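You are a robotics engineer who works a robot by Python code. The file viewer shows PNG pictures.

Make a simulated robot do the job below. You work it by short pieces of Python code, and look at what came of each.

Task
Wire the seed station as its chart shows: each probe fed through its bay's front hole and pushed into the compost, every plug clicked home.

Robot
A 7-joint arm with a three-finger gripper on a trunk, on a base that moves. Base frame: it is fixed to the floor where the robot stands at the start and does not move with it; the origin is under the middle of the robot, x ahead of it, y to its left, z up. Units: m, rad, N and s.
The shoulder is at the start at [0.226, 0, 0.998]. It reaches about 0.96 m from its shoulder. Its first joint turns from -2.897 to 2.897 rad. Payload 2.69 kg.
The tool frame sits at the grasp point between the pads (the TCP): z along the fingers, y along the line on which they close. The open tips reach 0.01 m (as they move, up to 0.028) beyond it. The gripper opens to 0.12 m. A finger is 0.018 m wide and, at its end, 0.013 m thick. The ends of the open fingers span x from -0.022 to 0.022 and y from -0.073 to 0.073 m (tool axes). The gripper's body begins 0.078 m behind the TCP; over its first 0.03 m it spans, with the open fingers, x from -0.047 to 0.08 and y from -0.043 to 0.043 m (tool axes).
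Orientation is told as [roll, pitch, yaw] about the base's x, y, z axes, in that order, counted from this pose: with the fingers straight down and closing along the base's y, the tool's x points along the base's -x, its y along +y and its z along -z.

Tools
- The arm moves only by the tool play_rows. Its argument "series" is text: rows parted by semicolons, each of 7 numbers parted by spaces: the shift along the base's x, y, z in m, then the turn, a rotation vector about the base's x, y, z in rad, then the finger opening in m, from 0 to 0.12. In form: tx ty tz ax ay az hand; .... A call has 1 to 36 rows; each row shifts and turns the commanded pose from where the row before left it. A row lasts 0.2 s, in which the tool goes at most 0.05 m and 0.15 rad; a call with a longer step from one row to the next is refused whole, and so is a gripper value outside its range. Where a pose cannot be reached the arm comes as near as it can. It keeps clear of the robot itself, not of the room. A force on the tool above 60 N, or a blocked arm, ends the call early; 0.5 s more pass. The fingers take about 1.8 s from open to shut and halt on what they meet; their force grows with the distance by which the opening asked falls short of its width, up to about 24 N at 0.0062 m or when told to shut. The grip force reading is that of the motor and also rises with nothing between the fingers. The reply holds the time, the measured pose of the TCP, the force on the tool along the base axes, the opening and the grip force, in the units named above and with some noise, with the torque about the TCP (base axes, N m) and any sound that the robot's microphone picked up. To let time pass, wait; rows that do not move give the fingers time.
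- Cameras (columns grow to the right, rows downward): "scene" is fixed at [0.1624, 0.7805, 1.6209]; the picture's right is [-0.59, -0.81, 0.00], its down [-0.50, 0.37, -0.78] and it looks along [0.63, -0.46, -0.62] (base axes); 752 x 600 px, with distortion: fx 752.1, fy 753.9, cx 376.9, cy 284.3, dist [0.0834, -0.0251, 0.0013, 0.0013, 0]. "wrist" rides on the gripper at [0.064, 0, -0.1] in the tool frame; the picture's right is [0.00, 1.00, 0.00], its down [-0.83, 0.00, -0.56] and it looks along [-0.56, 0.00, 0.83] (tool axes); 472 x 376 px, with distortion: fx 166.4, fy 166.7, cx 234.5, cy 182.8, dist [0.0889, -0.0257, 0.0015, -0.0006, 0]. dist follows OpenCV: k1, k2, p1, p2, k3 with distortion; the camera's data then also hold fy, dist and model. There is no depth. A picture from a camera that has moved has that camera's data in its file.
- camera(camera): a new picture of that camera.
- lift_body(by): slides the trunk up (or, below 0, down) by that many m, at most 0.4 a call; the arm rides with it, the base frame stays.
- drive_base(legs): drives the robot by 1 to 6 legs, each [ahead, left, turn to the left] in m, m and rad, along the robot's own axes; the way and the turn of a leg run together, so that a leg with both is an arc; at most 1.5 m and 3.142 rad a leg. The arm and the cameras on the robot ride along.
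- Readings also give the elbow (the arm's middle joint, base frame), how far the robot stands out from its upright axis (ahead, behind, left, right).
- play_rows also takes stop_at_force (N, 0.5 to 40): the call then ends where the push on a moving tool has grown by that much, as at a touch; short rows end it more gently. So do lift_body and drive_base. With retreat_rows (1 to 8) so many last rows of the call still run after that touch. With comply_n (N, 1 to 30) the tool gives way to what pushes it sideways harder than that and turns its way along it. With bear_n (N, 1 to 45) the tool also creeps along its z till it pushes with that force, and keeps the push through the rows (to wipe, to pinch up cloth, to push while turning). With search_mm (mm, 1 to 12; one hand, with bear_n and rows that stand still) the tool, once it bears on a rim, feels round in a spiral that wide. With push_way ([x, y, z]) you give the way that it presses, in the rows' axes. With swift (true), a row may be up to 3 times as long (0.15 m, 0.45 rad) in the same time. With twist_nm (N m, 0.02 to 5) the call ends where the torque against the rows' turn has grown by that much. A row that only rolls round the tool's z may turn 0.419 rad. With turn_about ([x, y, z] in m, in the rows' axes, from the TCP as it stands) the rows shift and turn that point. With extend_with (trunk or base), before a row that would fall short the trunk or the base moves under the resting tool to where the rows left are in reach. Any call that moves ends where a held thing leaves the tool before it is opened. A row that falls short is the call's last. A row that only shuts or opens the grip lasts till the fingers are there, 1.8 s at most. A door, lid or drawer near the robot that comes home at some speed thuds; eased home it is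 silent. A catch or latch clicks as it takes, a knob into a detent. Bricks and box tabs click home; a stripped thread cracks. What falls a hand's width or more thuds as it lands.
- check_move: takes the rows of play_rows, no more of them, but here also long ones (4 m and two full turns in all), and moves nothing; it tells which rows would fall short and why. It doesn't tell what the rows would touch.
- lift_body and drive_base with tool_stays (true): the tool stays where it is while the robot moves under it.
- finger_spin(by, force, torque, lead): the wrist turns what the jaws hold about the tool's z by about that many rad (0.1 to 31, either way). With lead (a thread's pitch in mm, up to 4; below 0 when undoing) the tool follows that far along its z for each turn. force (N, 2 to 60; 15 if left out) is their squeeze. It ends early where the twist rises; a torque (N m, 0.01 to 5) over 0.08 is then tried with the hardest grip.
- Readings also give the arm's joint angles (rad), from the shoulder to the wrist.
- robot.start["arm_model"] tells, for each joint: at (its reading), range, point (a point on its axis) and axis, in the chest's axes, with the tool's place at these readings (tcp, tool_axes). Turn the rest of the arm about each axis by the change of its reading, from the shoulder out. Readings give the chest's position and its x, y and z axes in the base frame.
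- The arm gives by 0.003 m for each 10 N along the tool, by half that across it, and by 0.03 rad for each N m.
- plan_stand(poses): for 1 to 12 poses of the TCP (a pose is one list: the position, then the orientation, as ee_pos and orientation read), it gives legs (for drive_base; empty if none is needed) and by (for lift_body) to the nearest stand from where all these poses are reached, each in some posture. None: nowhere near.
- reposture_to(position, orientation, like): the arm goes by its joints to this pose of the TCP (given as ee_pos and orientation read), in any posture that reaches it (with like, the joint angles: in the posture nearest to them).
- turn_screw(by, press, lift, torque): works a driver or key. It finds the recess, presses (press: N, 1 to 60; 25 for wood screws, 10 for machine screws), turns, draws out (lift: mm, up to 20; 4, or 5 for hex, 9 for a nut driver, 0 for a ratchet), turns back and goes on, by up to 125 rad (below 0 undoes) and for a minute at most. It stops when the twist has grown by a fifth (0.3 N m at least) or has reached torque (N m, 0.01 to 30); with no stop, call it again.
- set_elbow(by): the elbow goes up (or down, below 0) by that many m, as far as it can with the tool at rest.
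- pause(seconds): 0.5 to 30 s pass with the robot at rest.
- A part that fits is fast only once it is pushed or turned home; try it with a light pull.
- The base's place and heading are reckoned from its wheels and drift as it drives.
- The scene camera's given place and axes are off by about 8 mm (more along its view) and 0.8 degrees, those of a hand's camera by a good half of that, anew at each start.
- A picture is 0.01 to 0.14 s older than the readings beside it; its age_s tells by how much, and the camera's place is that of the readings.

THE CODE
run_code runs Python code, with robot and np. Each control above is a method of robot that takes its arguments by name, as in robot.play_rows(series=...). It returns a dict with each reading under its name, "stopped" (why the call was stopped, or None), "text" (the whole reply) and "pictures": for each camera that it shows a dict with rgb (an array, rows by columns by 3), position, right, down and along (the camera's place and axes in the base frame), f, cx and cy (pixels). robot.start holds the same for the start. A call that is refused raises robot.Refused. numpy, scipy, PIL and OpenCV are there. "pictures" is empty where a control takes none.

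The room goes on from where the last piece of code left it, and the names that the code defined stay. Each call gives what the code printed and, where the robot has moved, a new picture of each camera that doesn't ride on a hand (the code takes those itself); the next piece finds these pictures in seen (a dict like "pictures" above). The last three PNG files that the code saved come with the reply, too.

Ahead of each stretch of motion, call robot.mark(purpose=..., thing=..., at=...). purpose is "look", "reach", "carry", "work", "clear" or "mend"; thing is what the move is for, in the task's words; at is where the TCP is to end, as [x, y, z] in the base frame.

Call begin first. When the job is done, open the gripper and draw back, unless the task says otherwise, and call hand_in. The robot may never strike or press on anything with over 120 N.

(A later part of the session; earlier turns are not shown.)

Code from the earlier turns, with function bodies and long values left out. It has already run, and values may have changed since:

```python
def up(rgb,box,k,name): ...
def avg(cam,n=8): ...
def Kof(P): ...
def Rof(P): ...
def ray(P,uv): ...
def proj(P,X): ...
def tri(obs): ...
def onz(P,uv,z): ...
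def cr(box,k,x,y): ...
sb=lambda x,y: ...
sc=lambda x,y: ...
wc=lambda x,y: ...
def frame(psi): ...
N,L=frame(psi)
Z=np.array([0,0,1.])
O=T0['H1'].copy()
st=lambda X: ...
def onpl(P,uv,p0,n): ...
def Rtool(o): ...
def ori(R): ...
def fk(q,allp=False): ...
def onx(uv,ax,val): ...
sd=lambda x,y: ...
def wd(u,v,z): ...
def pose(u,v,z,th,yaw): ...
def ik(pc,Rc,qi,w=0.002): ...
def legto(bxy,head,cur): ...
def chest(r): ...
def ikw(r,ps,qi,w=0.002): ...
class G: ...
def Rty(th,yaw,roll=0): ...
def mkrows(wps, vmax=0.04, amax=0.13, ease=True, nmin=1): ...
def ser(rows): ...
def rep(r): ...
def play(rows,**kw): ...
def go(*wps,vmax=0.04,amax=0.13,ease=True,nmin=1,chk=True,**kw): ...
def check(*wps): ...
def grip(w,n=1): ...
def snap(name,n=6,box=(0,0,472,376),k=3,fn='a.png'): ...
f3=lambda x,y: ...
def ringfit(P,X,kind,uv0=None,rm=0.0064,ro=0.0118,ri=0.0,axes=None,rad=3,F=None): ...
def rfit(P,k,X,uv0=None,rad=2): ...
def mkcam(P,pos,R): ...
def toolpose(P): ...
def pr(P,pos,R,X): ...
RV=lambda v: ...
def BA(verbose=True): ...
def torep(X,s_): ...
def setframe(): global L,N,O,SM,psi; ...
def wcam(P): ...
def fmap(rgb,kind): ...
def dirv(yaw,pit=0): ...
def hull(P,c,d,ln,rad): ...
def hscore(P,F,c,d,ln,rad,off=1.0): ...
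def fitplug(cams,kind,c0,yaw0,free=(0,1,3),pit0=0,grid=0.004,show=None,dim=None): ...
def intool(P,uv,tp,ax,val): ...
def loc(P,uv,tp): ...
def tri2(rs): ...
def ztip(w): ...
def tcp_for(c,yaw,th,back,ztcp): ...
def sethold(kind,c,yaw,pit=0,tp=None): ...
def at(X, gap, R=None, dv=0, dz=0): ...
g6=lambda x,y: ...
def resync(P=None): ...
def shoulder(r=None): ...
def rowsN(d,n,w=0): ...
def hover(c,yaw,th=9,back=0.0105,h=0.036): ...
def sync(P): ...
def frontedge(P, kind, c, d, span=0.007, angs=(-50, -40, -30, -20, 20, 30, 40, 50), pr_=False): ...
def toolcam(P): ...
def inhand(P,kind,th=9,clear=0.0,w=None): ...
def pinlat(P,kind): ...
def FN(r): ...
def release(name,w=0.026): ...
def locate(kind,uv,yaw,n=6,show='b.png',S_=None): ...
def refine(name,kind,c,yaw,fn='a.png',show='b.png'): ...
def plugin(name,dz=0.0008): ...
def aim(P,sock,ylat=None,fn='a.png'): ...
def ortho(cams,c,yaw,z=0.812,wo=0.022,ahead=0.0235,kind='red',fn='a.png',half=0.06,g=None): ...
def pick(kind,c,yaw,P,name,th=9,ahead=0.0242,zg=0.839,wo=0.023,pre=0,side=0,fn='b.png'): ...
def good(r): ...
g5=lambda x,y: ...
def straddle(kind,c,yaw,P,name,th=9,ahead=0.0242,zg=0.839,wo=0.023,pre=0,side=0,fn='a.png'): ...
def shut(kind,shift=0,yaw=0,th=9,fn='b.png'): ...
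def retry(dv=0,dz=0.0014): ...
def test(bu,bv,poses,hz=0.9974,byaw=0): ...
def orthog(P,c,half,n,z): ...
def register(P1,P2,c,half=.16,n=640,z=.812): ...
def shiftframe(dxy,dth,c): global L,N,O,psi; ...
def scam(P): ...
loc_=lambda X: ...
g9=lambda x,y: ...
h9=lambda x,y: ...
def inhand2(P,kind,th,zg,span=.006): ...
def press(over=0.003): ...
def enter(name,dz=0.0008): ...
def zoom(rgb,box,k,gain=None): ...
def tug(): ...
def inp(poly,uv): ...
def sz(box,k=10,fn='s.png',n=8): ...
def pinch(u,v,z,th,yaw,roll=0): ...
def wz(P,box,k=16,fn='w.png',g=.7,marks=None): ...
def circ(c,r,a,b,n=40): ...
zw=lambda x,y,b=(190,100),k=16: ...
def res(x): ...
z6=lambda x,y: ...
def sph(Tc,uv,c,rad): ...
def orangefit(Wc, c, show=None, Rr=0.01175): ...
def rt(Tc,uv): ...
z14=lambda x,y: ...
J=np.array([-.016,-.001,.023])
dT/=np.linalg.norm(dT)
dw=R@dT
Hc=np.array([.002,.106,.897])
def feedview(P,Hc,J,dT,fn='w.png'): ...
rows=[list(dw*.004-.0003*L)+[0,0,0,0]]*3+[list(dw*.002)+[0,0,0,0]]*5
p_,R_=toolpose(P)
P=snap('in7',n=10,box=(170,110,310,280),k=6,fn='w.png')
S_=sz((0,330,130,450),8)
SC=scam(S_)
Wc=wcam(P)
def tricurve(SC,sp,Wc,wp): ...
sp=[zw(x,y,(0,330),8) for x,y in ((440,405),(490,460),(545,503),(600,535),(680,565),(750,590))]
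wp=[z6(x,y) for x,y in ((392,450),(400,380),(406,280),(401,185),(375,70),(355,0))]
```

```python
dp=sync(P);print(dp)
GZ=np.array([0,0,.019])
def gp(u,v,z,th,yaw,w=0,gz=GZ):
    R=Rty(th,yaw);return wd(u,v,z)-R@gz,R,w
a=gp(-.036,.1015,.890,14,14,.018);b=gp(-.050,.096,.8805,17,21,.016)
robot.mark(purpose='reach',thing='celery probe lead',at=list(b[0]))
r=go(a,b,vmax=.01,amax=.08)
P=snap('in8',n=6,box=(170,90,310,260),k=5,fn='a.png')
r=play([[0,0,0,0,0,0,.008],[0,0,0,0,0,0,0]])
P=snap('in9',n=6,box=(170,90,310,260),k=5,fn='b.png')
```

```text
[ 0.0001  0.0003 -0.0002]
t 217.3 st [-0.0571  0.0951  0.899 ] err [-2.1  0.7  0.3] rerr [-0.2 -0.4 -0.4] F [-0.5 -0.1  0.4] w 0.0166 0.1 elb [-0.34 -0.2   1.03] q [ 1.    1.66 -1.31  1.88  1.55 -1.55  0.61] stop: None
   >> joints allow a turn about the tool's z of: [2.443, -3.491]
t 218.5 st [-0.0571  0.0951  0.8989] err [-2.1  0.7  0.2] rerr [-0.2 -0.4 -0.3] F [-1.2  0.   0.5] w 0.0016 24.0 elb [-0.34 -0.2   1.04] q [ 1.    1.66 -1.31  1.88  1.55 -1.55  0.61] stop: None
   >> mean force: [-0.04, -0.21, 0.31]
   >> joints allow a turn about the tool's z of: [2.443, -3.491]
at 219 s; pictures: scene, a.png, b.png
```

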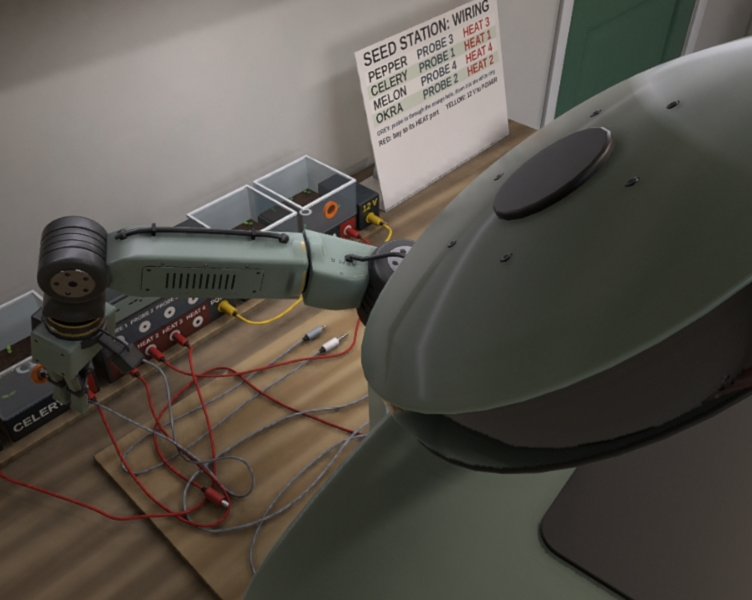

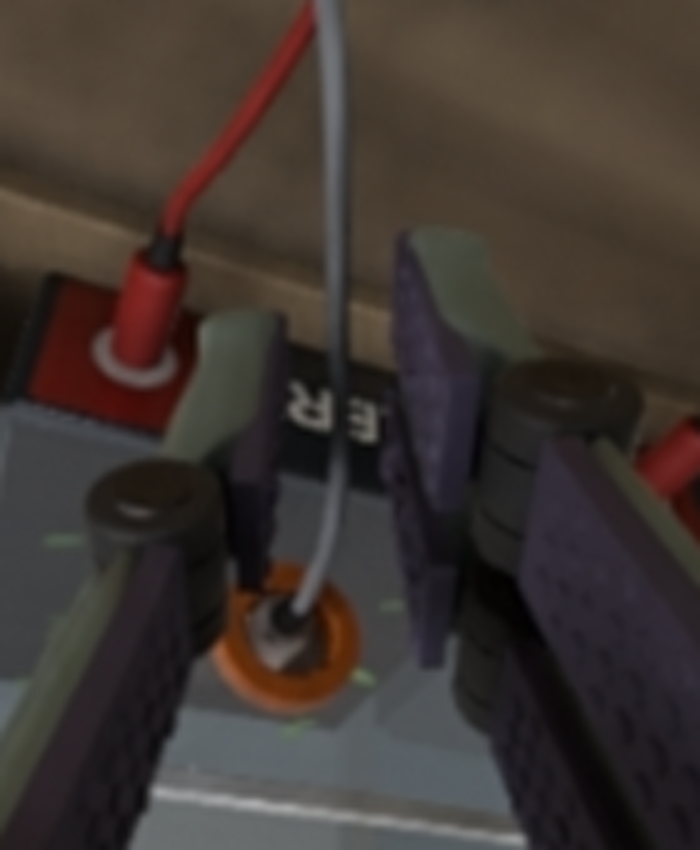

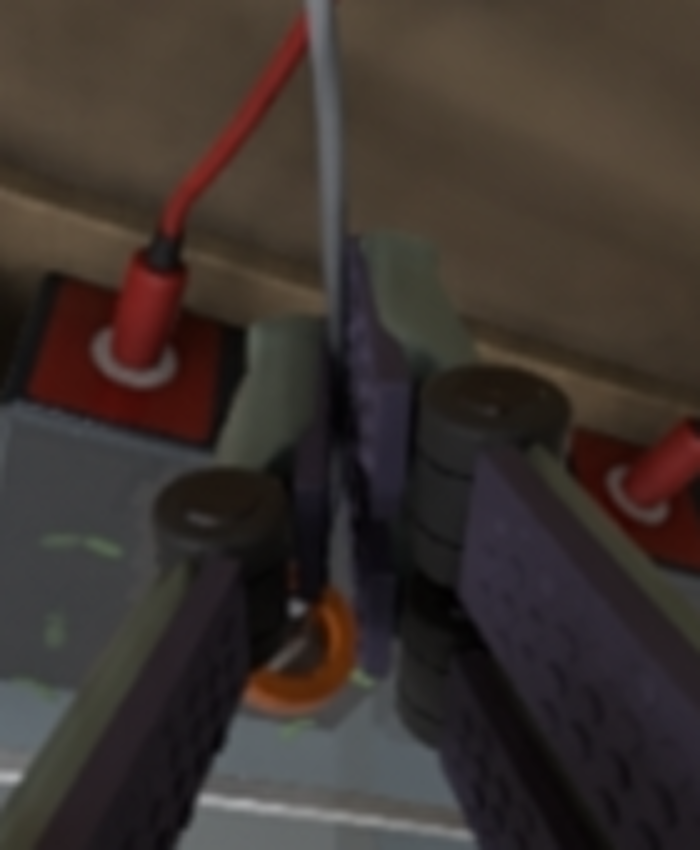

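```python
a=gp(-.039,.1005,.8855,12,15);b=gp(-.0255,.1045,.889,8,8)
robot.mark(purpose='work',thing='celery probe lead',at=list(b[0]))
r=go(a,b,vmax=.007,amax=.06)
P=snap('in10',n=6,box=(170,110,310,280),k=5,fn='a.png')
r=play([list(-.0005*N)+[0,0,0,.012],[0,0,0,0,0,0,.018]])
P=snap('in11',n=8,box=(170,110,310,280),k=5,fn='b.png')
S_=sz((0,330,130,450),8)
```

```text
t 220.2 st [-0.0276  0.1059  0.9084] err [0.2 1.9 0.6] rerr [-0.2 -0.3  0. ] F [-0.4 -0.2 -0.5] w 0.0016 24.5 elb [-0.3  -0.15  1.06] q [ 0.84  1.72 -1.36  1.63  1.64 -1.67  0.75] stop: None
   >> joints allow a turn about the tool's z of: [2.269, -3.665]
t 221.2 st [-0.0277  0.1057  0.9079] err [0.6 1.8 0.1] rerr [-0.3 -0.3 -0. ] F [ 0.5 -0.1 -0.2] w 0.0175 0.1 elb [-0.3  -0.15  1.06] q [ 0.84  1.72 -1.36  1.63  1.63 -1.67  0.75] stop: None
   >> joints allow a turn about the tool's z of: [2.269, -3.665]
at 221 s; pictures: scene, a.png, b.png, s.png
```

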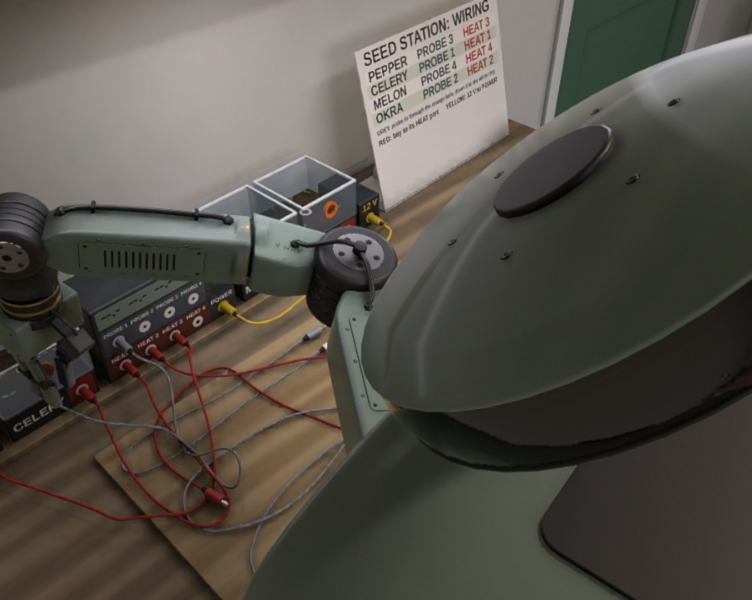

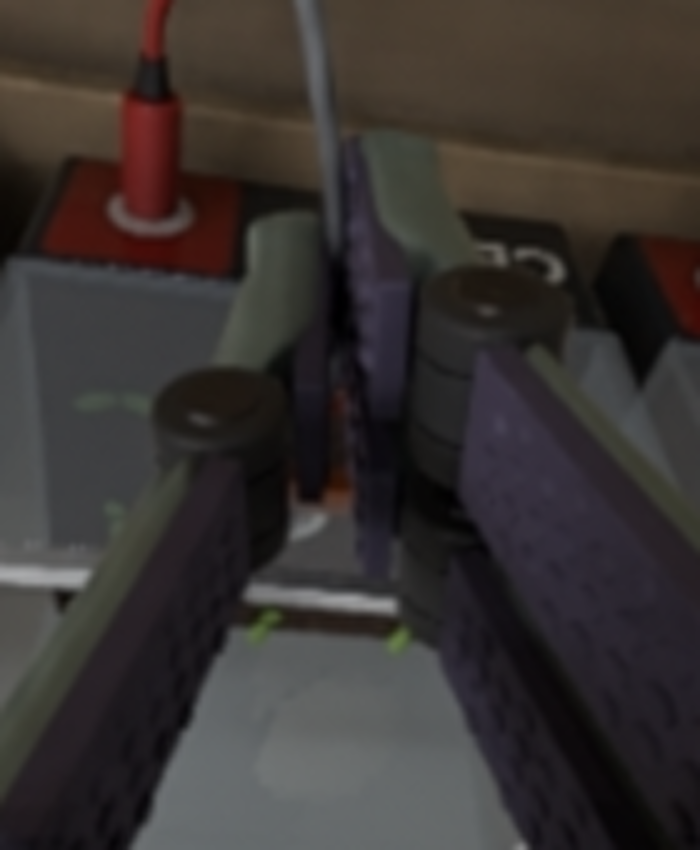

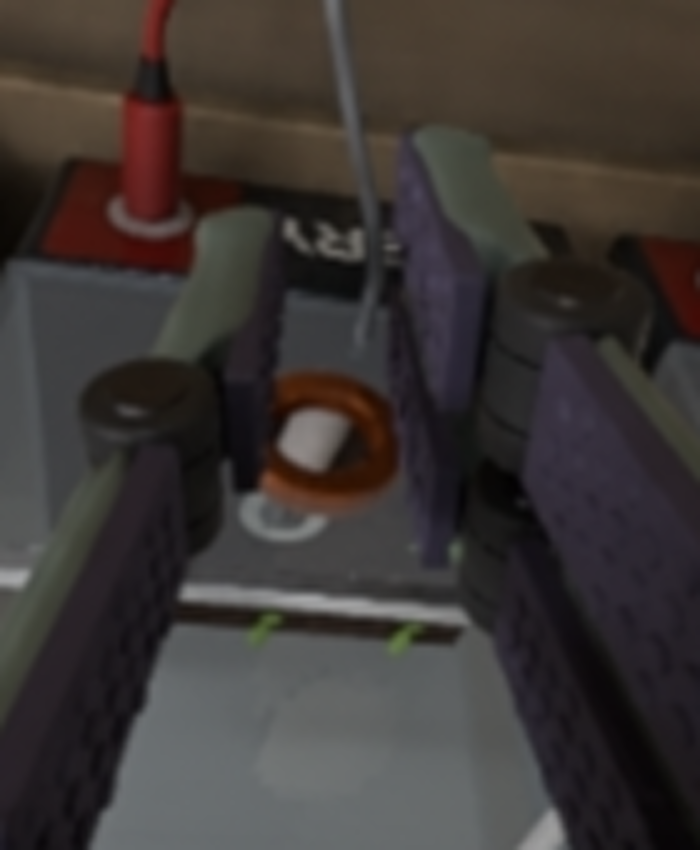

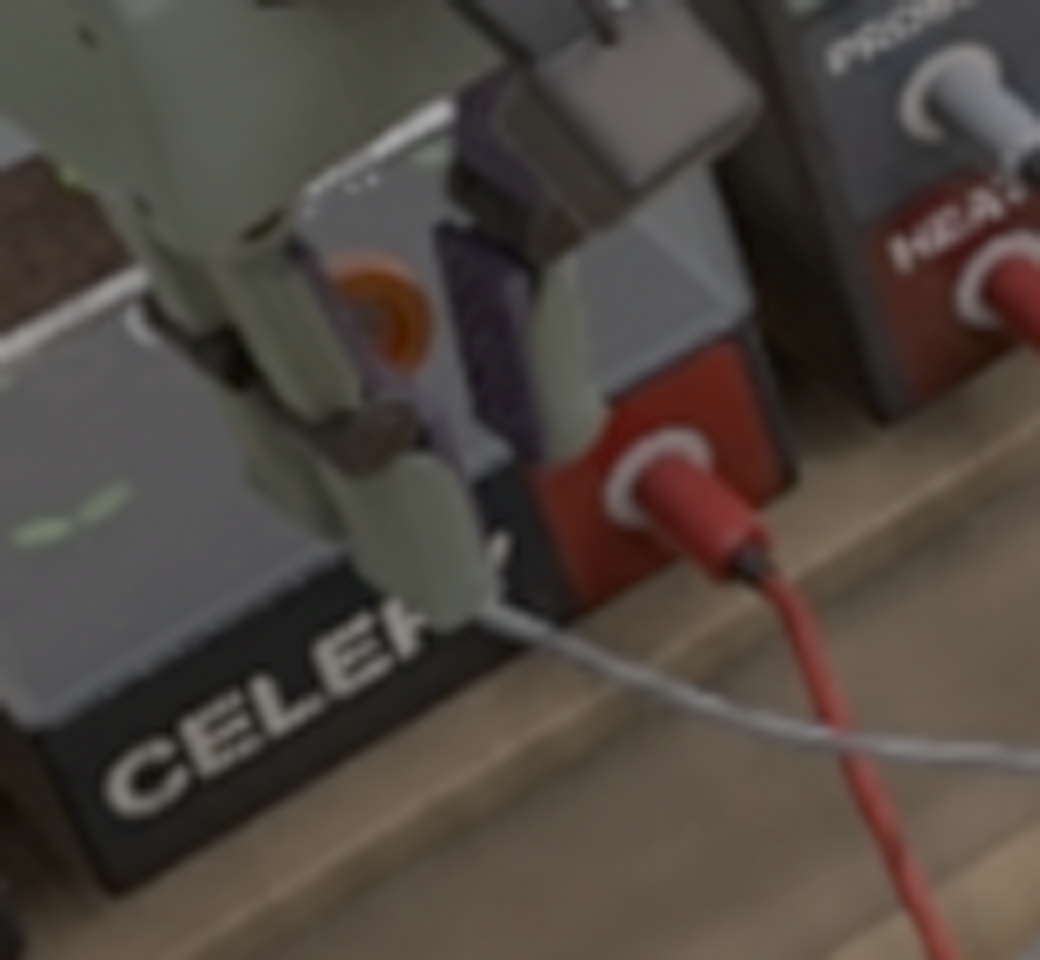

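```python
P=snap('in11',n=24,fn=None);Wc=wcam(P);SC=scam(S_)
wz(P,(212,140,267,225),13,g=.6,marks=[proj(Wc,circ(wd(*Hc),.01175,L,Z))])
z5=lambda x,y:zw(x,y,(170,110),5)
sp=[zw(x,y,(0,330),8) for x,y in ((495,612),(560,645),(630,675),(700,705))]
wp=[z5(x,y) for x,y in ((360,345),(378,255),(365,170),(348,90),(332,0),(310,-100))]
tricurve(SC,sp,Wc,wp)
print('on wall',st(onpl(Wc,z5(360,350),O,N)))
print('body',st(onz(Wc,z5(315,440),.8675)))
print(G.r['text'])
```

```text
[-0.0324  0.1083  0.8583] 0.1
[-0.0428  0.104   0.8546] 0.1
[-0.0557  0.0993  0.8532] 0.1
[-0.0671  0.0944  0.8505] 0.0
on wall [-0.      0.1135  0.8736]
body [0.0325 0.1094 0.8675]
time_s: 221.2
ee_pos: [0.9695, 0.7024, 0.9079]
orientation: [-0.007, -0.143, 0.34]
contact_force: [0.5, 0.0, -0.2]
moment: [-0.03, 0.0, 0.0]
grip_width: 0.0175
grip_force: 0.1
joint angles: [0.84, 1.724, -1.356, 1.628, 1.634, -1.674, 0.754]
elbow: [0.7494, 0.3946, 1.0639]
joints allow a turn about the tool's z of: [2.269, -3.665]
trunk travel left (down, up): [-0.576, 0.037]
robot x, y, heading: [0.2122, 0.4863, 0.29]
stands out: [0.821, 0.306, 0.306, 0.309]
chest position: [0.3333, 0.5217, 1.0005]
chest axes: [[0.9593, 0.2825, 0.0], [-0.2825, 0.9593, 0.0], [0.0, 0.0, 1.0]]
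at 221 s; pictures: w.png
```

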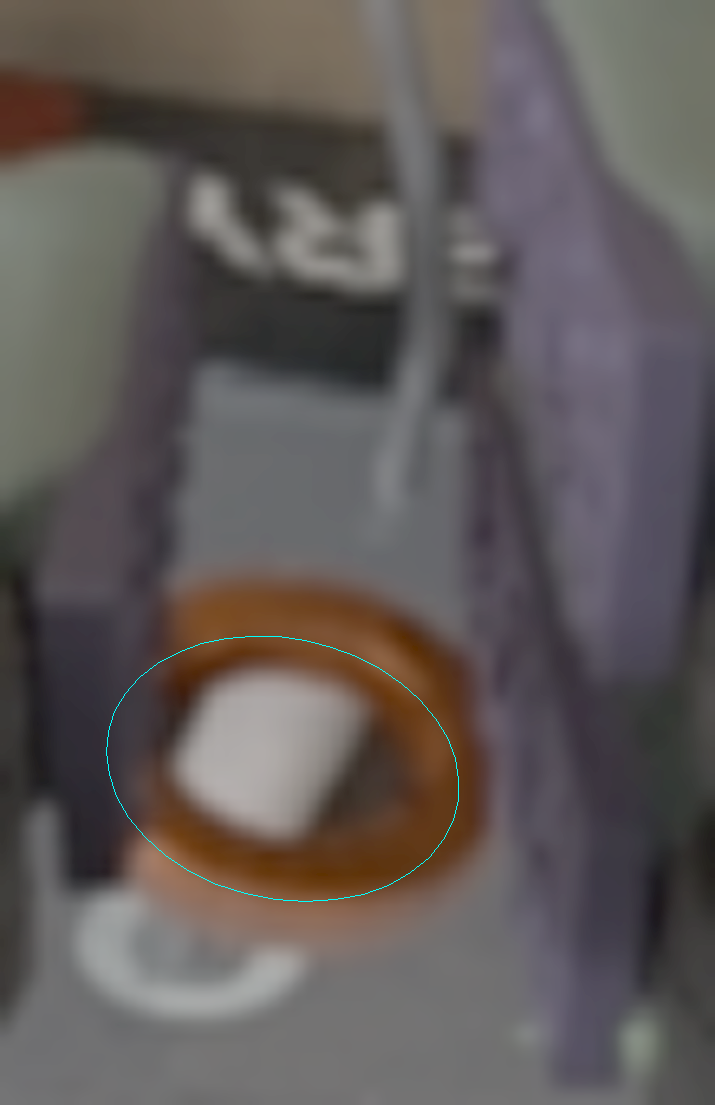

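```python
t=wd(.0,.106,.975)
robot.mark(purpose='reach',thing='celery probe',at=list(t))
r=go((G.p+[0,0,.03]-.003*N,Rty(6,6),.022),(G.p+[0,0,.055]+.004*N,Rty(3,3),.03),(t,Rty(0,0),.034),vmax=.02,amax=.08)
P=snap('top',n=16,fn=None);wz(P,(195,110,280,230),10,g=.6)
S_=sz((0,335,100,425),11,n=16)
```

```text
t 223.3 st [-0.0003  0.1065  0.9747] err [-0.4  0.4 -0.3] rerr [-0.7 -0.2  0.1] F [-1.1  0.3 -0.1] w 0.0336 0.0 elb [-0.28 -0.1   1.1 ] q [ 0.66  1.83 -1.35  1.25  1.75 -1.87  0.73] stop: None
   >> joints allow a turn about the tool's z of: [2.269, -3.665]
at 223 s; pictures: scene, w.png, s.png
```

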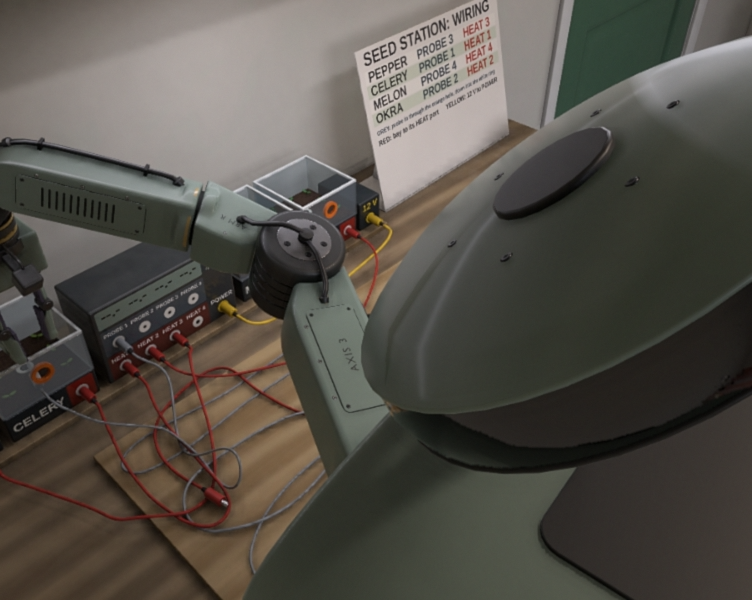

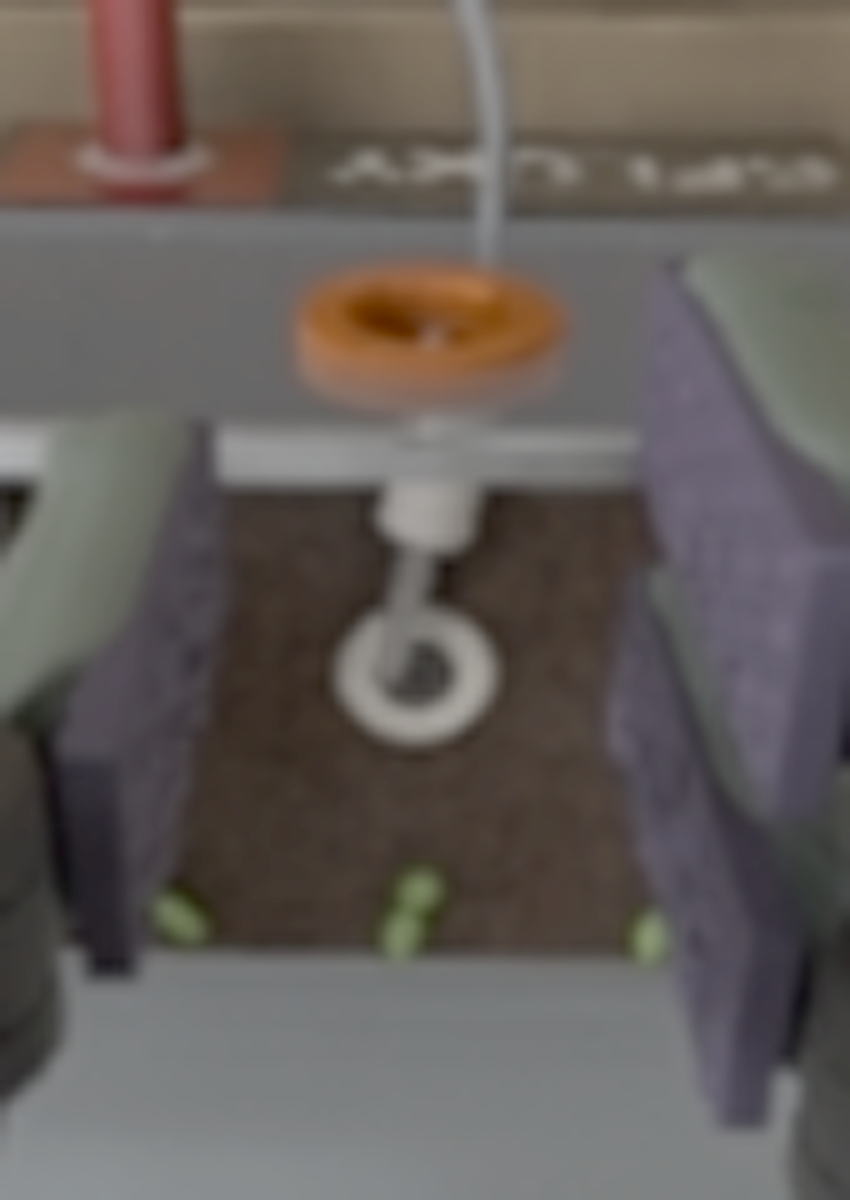

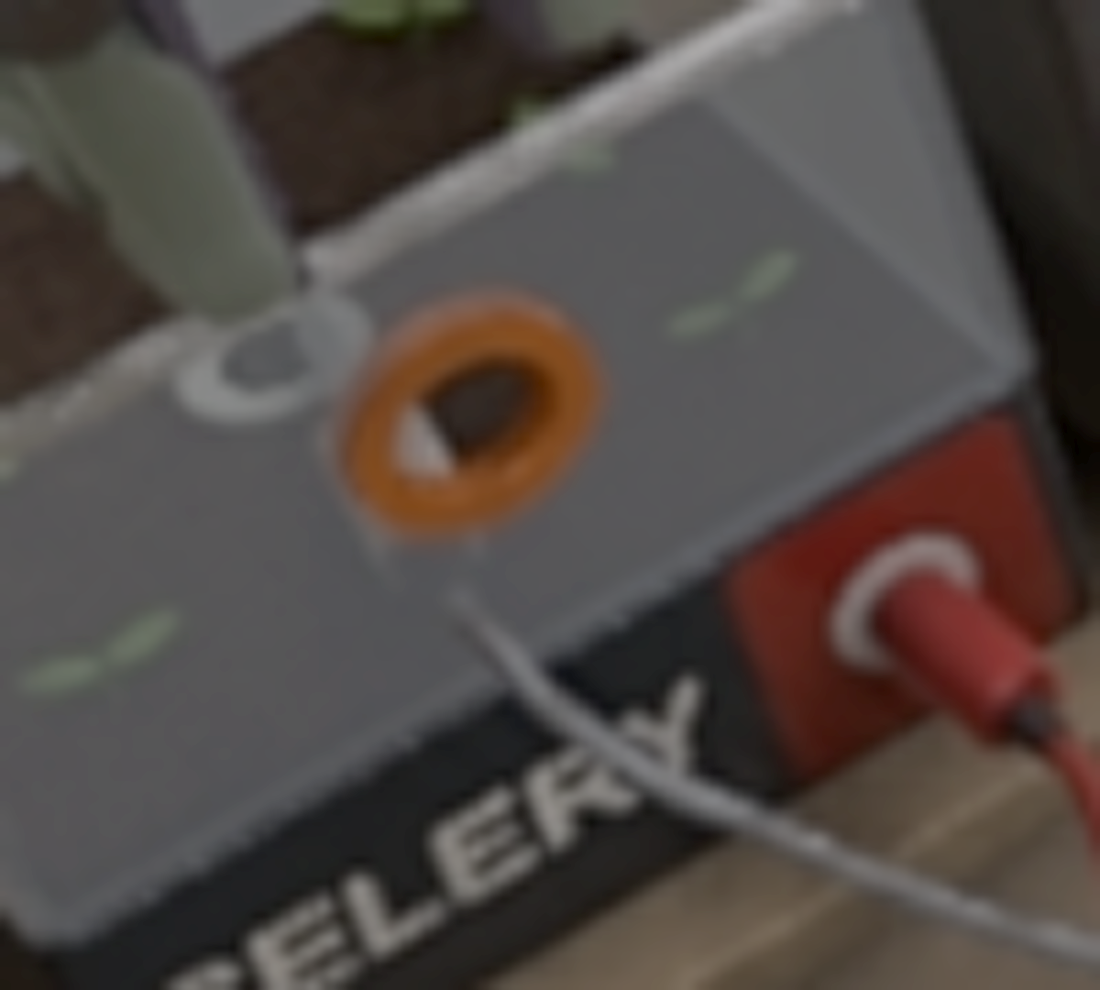

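```python
Wc=wcam(P);SC=scam(S_)
z10=lambda x,y:zw(x,y,(195,110),10);s11=lambda x,y:zw(x,y,(0,335),11)
print('white ring',st(onz(Wc,z10(417,674),.8618)),'scene',st(onz(SC,s11(275,358),.8618)))
for z in (.8675,.871): print(z,'sh top',st(onz(Wc,z10(425,555),z+.0057)),'tip',st(onz(Wc,z10(392,688),z-.002)),'rear',st(onz(Wc,z10(445,385),z)),'scene rear',st(onz(SC,s11(435,560),z)))
print('cable at wall scene',st(onpl(SC,s11(452,598),O,N)),'ring scene',st(onpl(SC,s11(472,415),O+.002*N,N)))
print('ring wrist',st(onz(Wc,z10(430,338),.897)))
print('rim in',st(onz(Wc,z10(430,487),.9265)),'rim out',st(onz(Wc,z10(430,432),.9265)),'back',st(onz(Wc,z10(430,952),.861)))
for a in (gp(.03,.108,.868,-2,-5,.02),gp(.075,.106,.915,-10,0),gp(.098,.106,.925,25,0),gp(.0655,.106,.905,0,0),gp(.0655,.106,.905,-12,0)): check(a)
```

```text
white ring [0.0667 0.1058 0.8618] scene [0.0648 0.1063 0.8618]
0.8675 sh top [0.041  0.1064 0.8732] tip [0.0669 0.1022 0.8655] rear [0.0193 0.1086 0.8675] scene rear [0.0125 0.1119 0.8675]
0.871 sh top [0.0391 0.1063 0.8767] tip [0.0647 0.1022 0.869 ] rear [0.0179 0.1085 0.871 ] scene rear [0.0088 0.1129 0.871 ]
cable at wall scene [-0.      0.115   0.8725] ring scene [0.002  0.1052 0.8943]
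ring wrist [0.0022 0.1059 0.897 ]
rim in [0.0059 0.1056 0.9265] rim out [0.0003 0.1055 0.9265] back [0.1215 0.109  0.861 ]
4 every row is in reach
4 would fall short: row 4 (row 4: the arm is stretched; short by 0.004 m and 0.0 rad; no clear posture reaches the last pose from here; it does with the base 0.1 m ahead and 0.0 to the left; it does with the tool turned by [0.052, -0.262, 0.0] rad about the base axes; with extend_with the robot looks for a place from which the rows are in reach)
5 every row is in reach
4 every row is in reach
4 every row is in reach
at 223 s; pictures: scene
```

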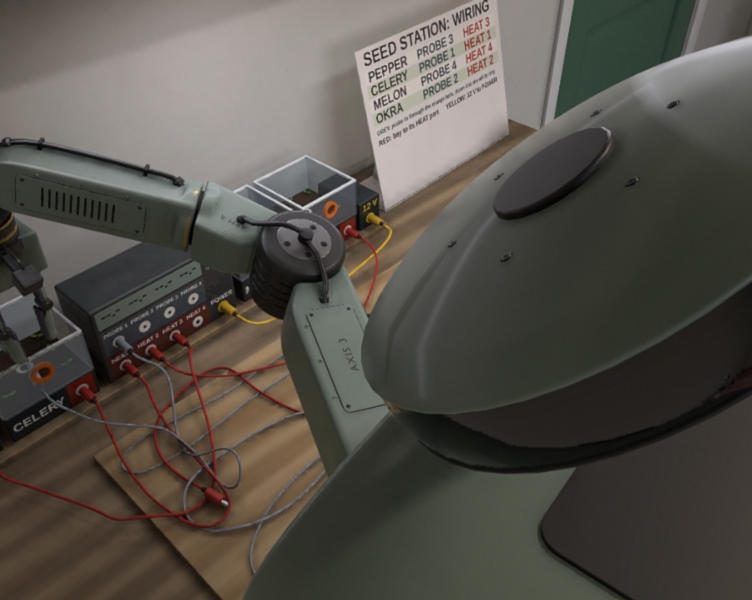

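```python
print([round(ztip(w),4) for w in (.003,.012,.018,.022,.026)])
R=Rty(0,-9);t=wd(.0305,.108,.915)
robot.mark(purpose='reach',thing='celery probe',at=list(wd(.0305,.108,.889)))
r=go((wd(.028,.108,.966),R,.026),(t+[0,0,.028],R,.023),(t,R,.022),vmax=.016,amax=.08)
P=snap('pre',n=12,fn=None);wz(P,(195,110,280,230),10,g=.6);Wc=wcam(P)
```

```text
[np.float64(0.0252), np.float64(0.0265), np.float64(0.0271), np.float64(0.0274), np.float64(0.0277)]
t 225.0 st [0.0313 0.1084 0.9147] err [ 0.7  0.5 -0.3] rerr [-0.3 -0.2 -0.1] F [ 0.6 -0.2  0.9] w 0.0225 0.1 elb [-0.27 -0.08  1.07] q [ 0.61  1.76 -1.42  1.18  1.69 -1.78  0.84] stop: None
   >> joints allow a turn about the tool's z of: [2.094, -3.84]
at 225 s; pictures: scene, w.png
```

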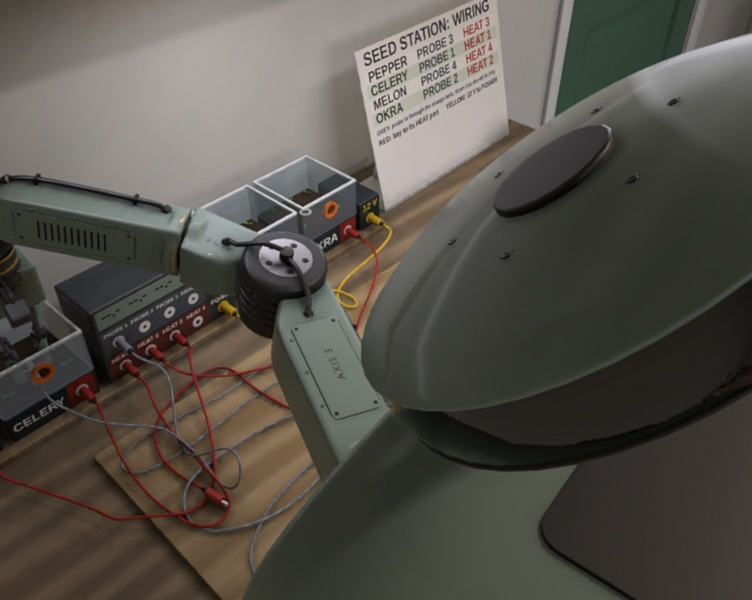

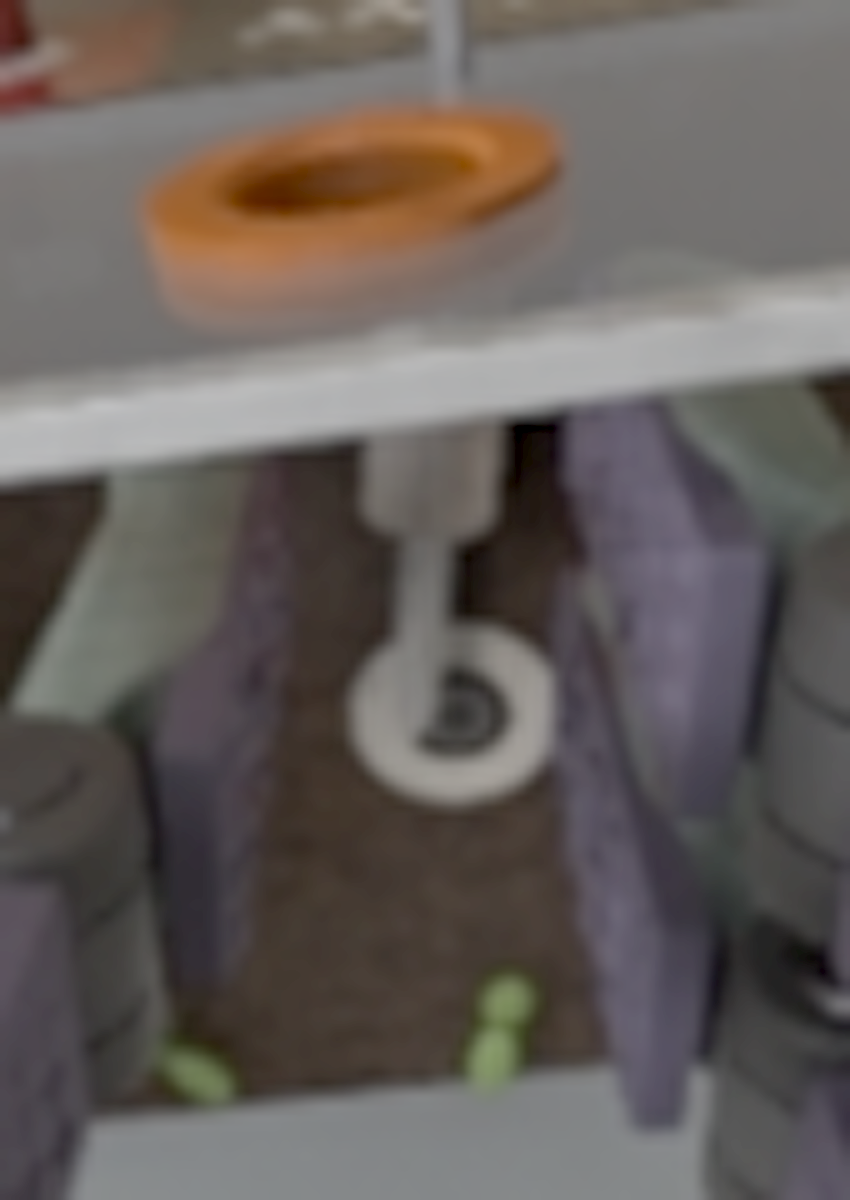

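```python
print('white ring',st(onz(Wc,z10(457,713),.8618)),'sh',st(onz(Wc,z10(430,545),.8735)),'tip',st(onz(Wc,z10(418,738),.8655)))
rows=[[0,0,-.008,0,0,0,.022]]*2+[[0,0,-.004,0,0,0,.022]]+[[0,0,-.0025,0,0,0,.022]]*2
r=play(rows,stop_at_force=3)
r=play([[0,0,-.0003,0,0,0,.016],[0,0,-.0006,0,0,0,.011],[0,0,0,0,0,0,0]])
P=snap('heldw',n=12,fn=None);wz(P,(195,110,280,230),10,g=.6);Wc=wcam(P)
```

```text
white ring [0.0654 0.1058 0.8618] sh [0.0391 0.1062 0.8735] tip [0.0656 0.1015 0.8655]
t 226.5 st [0.0301 0.108  0.8908] err [-0.4 -0.1  0.8] rerr [-0.3 -0.1 -0.2] F [-0.1  0.6 -0.5] w 0.0225 0.4 elb [-0.26 -0.09  1.06] q [ 0.62  1.72 -1.44  1.22  1.66 -1.75  0.85] stop: None
   >> joints allow a turn about the tool's z of: [2.094, -3.84]
t 227.8 st [0.0308 0.1094 0.8894] err [0.  1.4 0.3] rerr [-0.2 -0.1 -0.1] F [-0.6 -0.3 -0.5] w 0.0111 24.3 elb [-0.26 -0.09  1.06] q [ 0.62  1.72 -1.44  1.21  1.66 -1.75  0.85] stop: None
   >> joints allow a turn about the tool's z of: [2.094, -3.84]
at 228 s; pictures: scene, w.png
```

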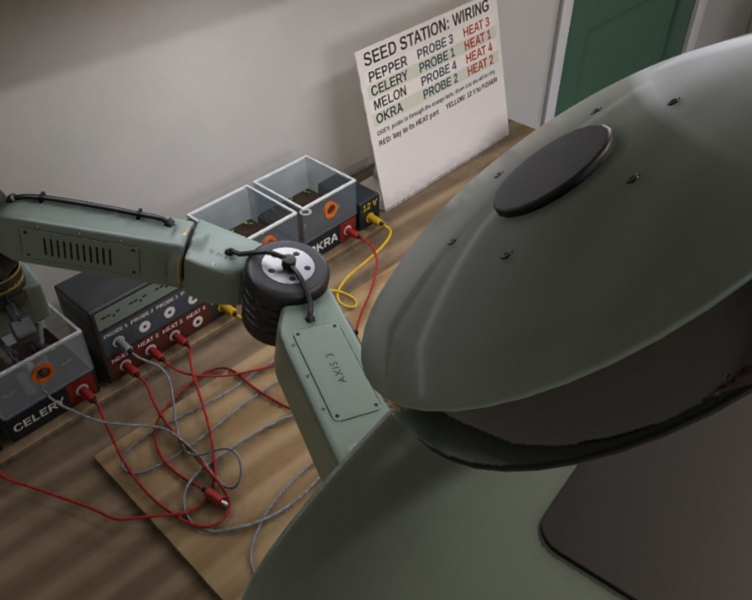

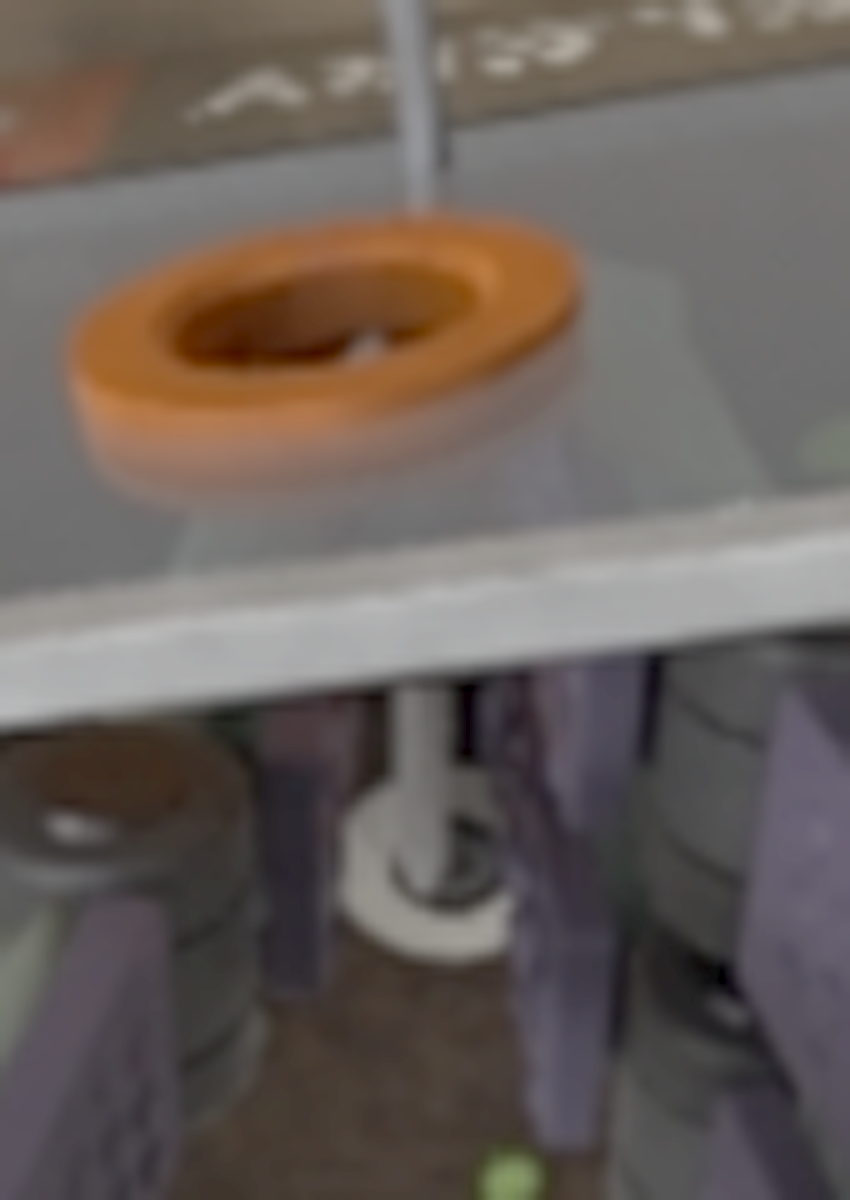

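```python
t=wd(.0305,.1055,.8891+.027)
robot.mark(purpose='mend',thing='celery probe lead',at=list(t))
r=go((t,Rty(0,-2),0),vmax=.005,amax=.03,stop_at_force=3)
P=snap('lift',n=12,fn=None);wz(P,(195,90,280,230),8,g=.6);Wc=wcam(P)
S_=sz((0,335,100,425),11,n=12)
```

```text
t 229.3 st [0.031  0.1082 0.9017] err [0. 0. 0.] rerr [0. 0. 0.] F [ 0.   0.1 -1.3] w 0.0111 23.9 elb [-0.27 -0.09  1.06] q [ 0.62  1.74 -1.43  1.2   1.68 -1.76  0.78] stop: stopped in row 5: the force on the tool changed by as much as was asked; the commanded pose now lies on the row's line, as far along as the tool got
   >> joints allow a turn about the tool's z of: [2.269, -3.665]
   >> stopped in row 5: the force on the tool changed by as much as was asked; the commanded pose now lies on the row's line, as far along as the tool got
at 229 s; pictures: scene, w.png, s.png
```

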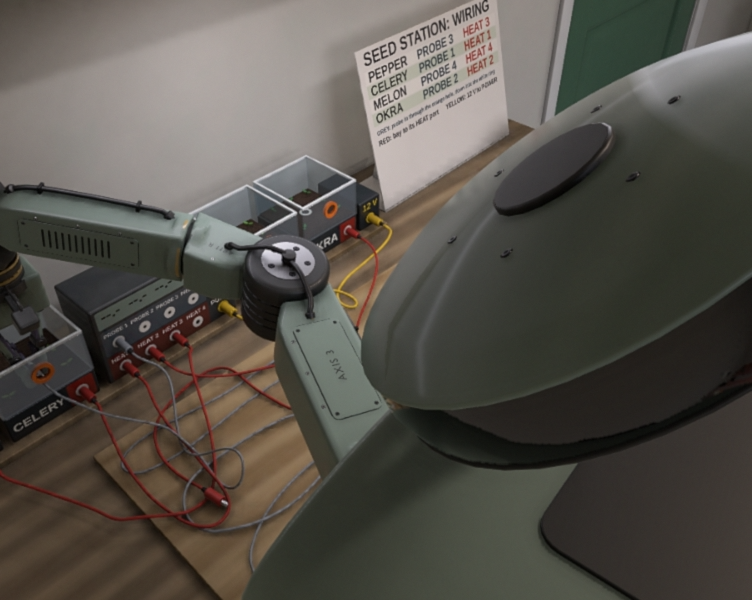

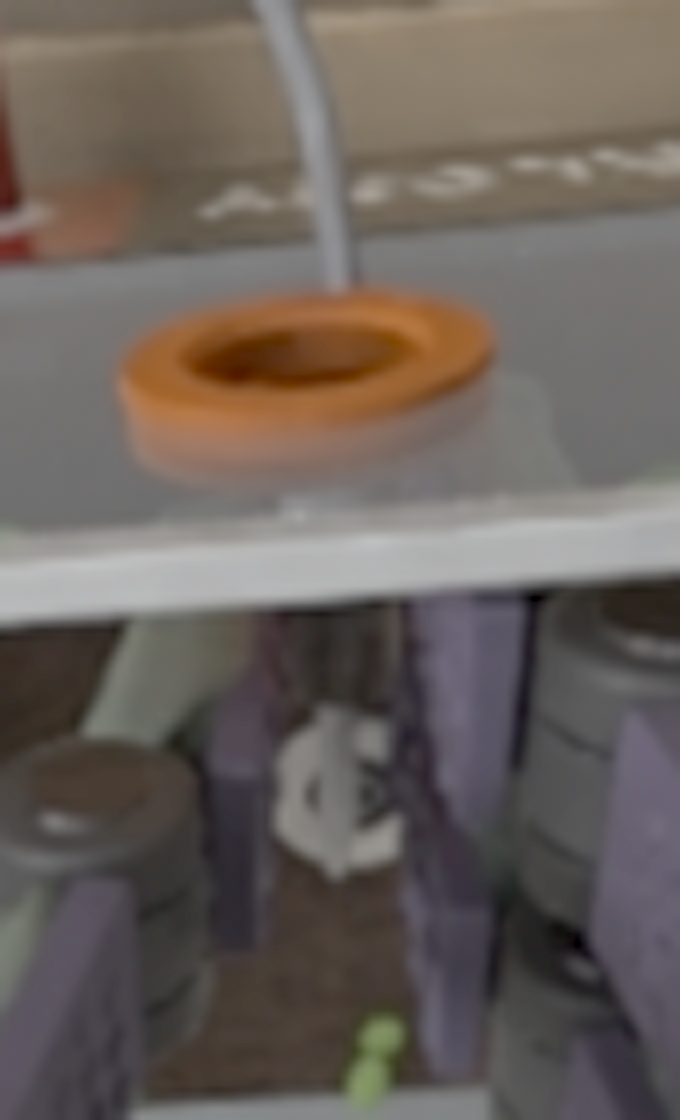

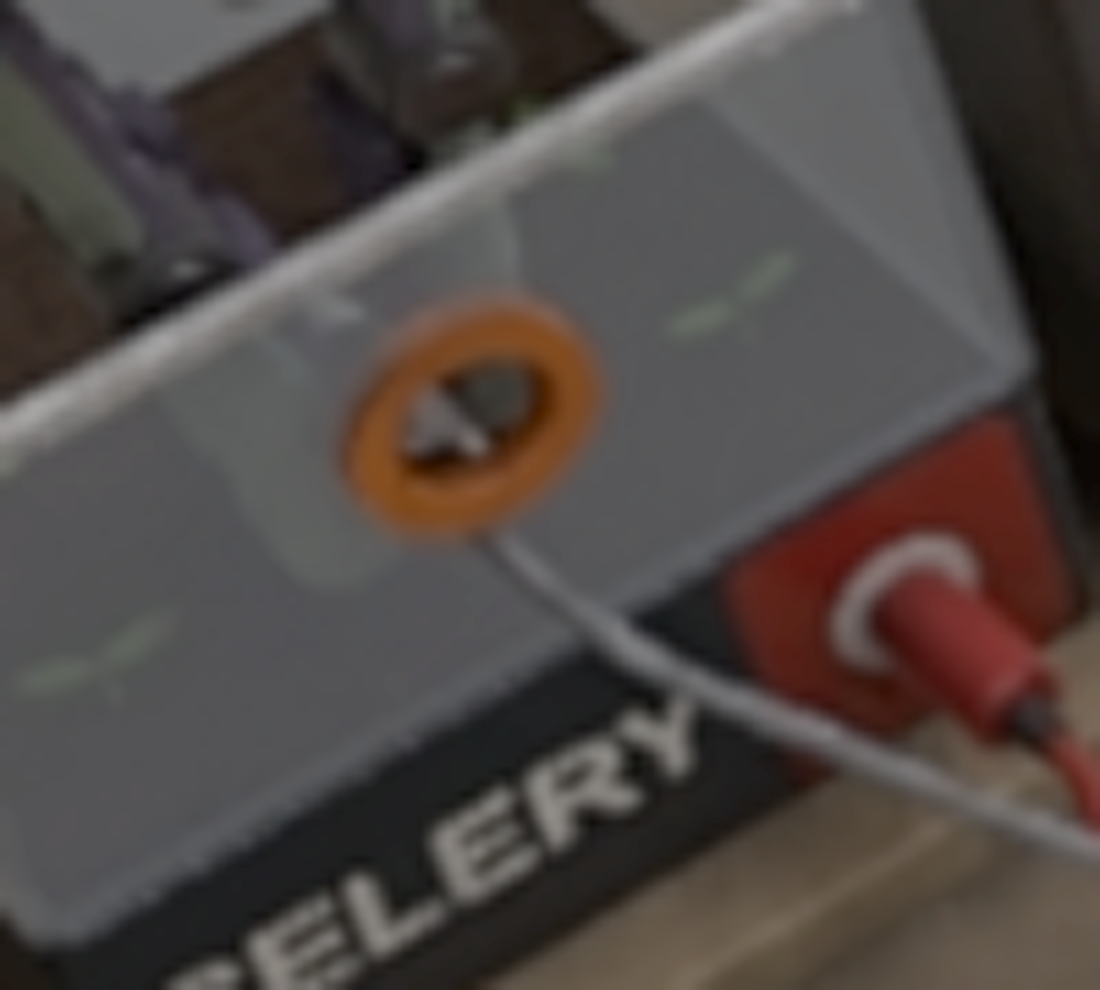

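```python
t=wd(.036,.1055,.8891+.028)
robot.mark(purpose='mend',thing='celery probe lead',at=list(t))
r=go((G.p+.005*N-.001*L,None,0),(t,Rty(0,-2),0),vmax=.004,amax=.03,stop_at_force=3)
P=snap('lift2',n=12,fn=None);wz(P,(195,90,280,230),8,g=.6);Wc=wcam(P)
S_=sz((0,335,100,425),11,n=12)
```

```text
t 231.1 st [0.0352 0.1052 0.9165] err [-0.8 -0.4 -0.6] rerr [-0.3 -0.4  0. ] F [ 0.6  0.7 -0.5] w 0.0111 23.8 elb [-0.26 -0.08  1.07] q [ 0.61  1.75 -1.42  1.16  1.67 -1.78  0.7 ] stop: None
   >> joints allow a turn about the tool's z of: [2.269, -3.665]
at 231 s; pictures: scene, w.png, s.png
```

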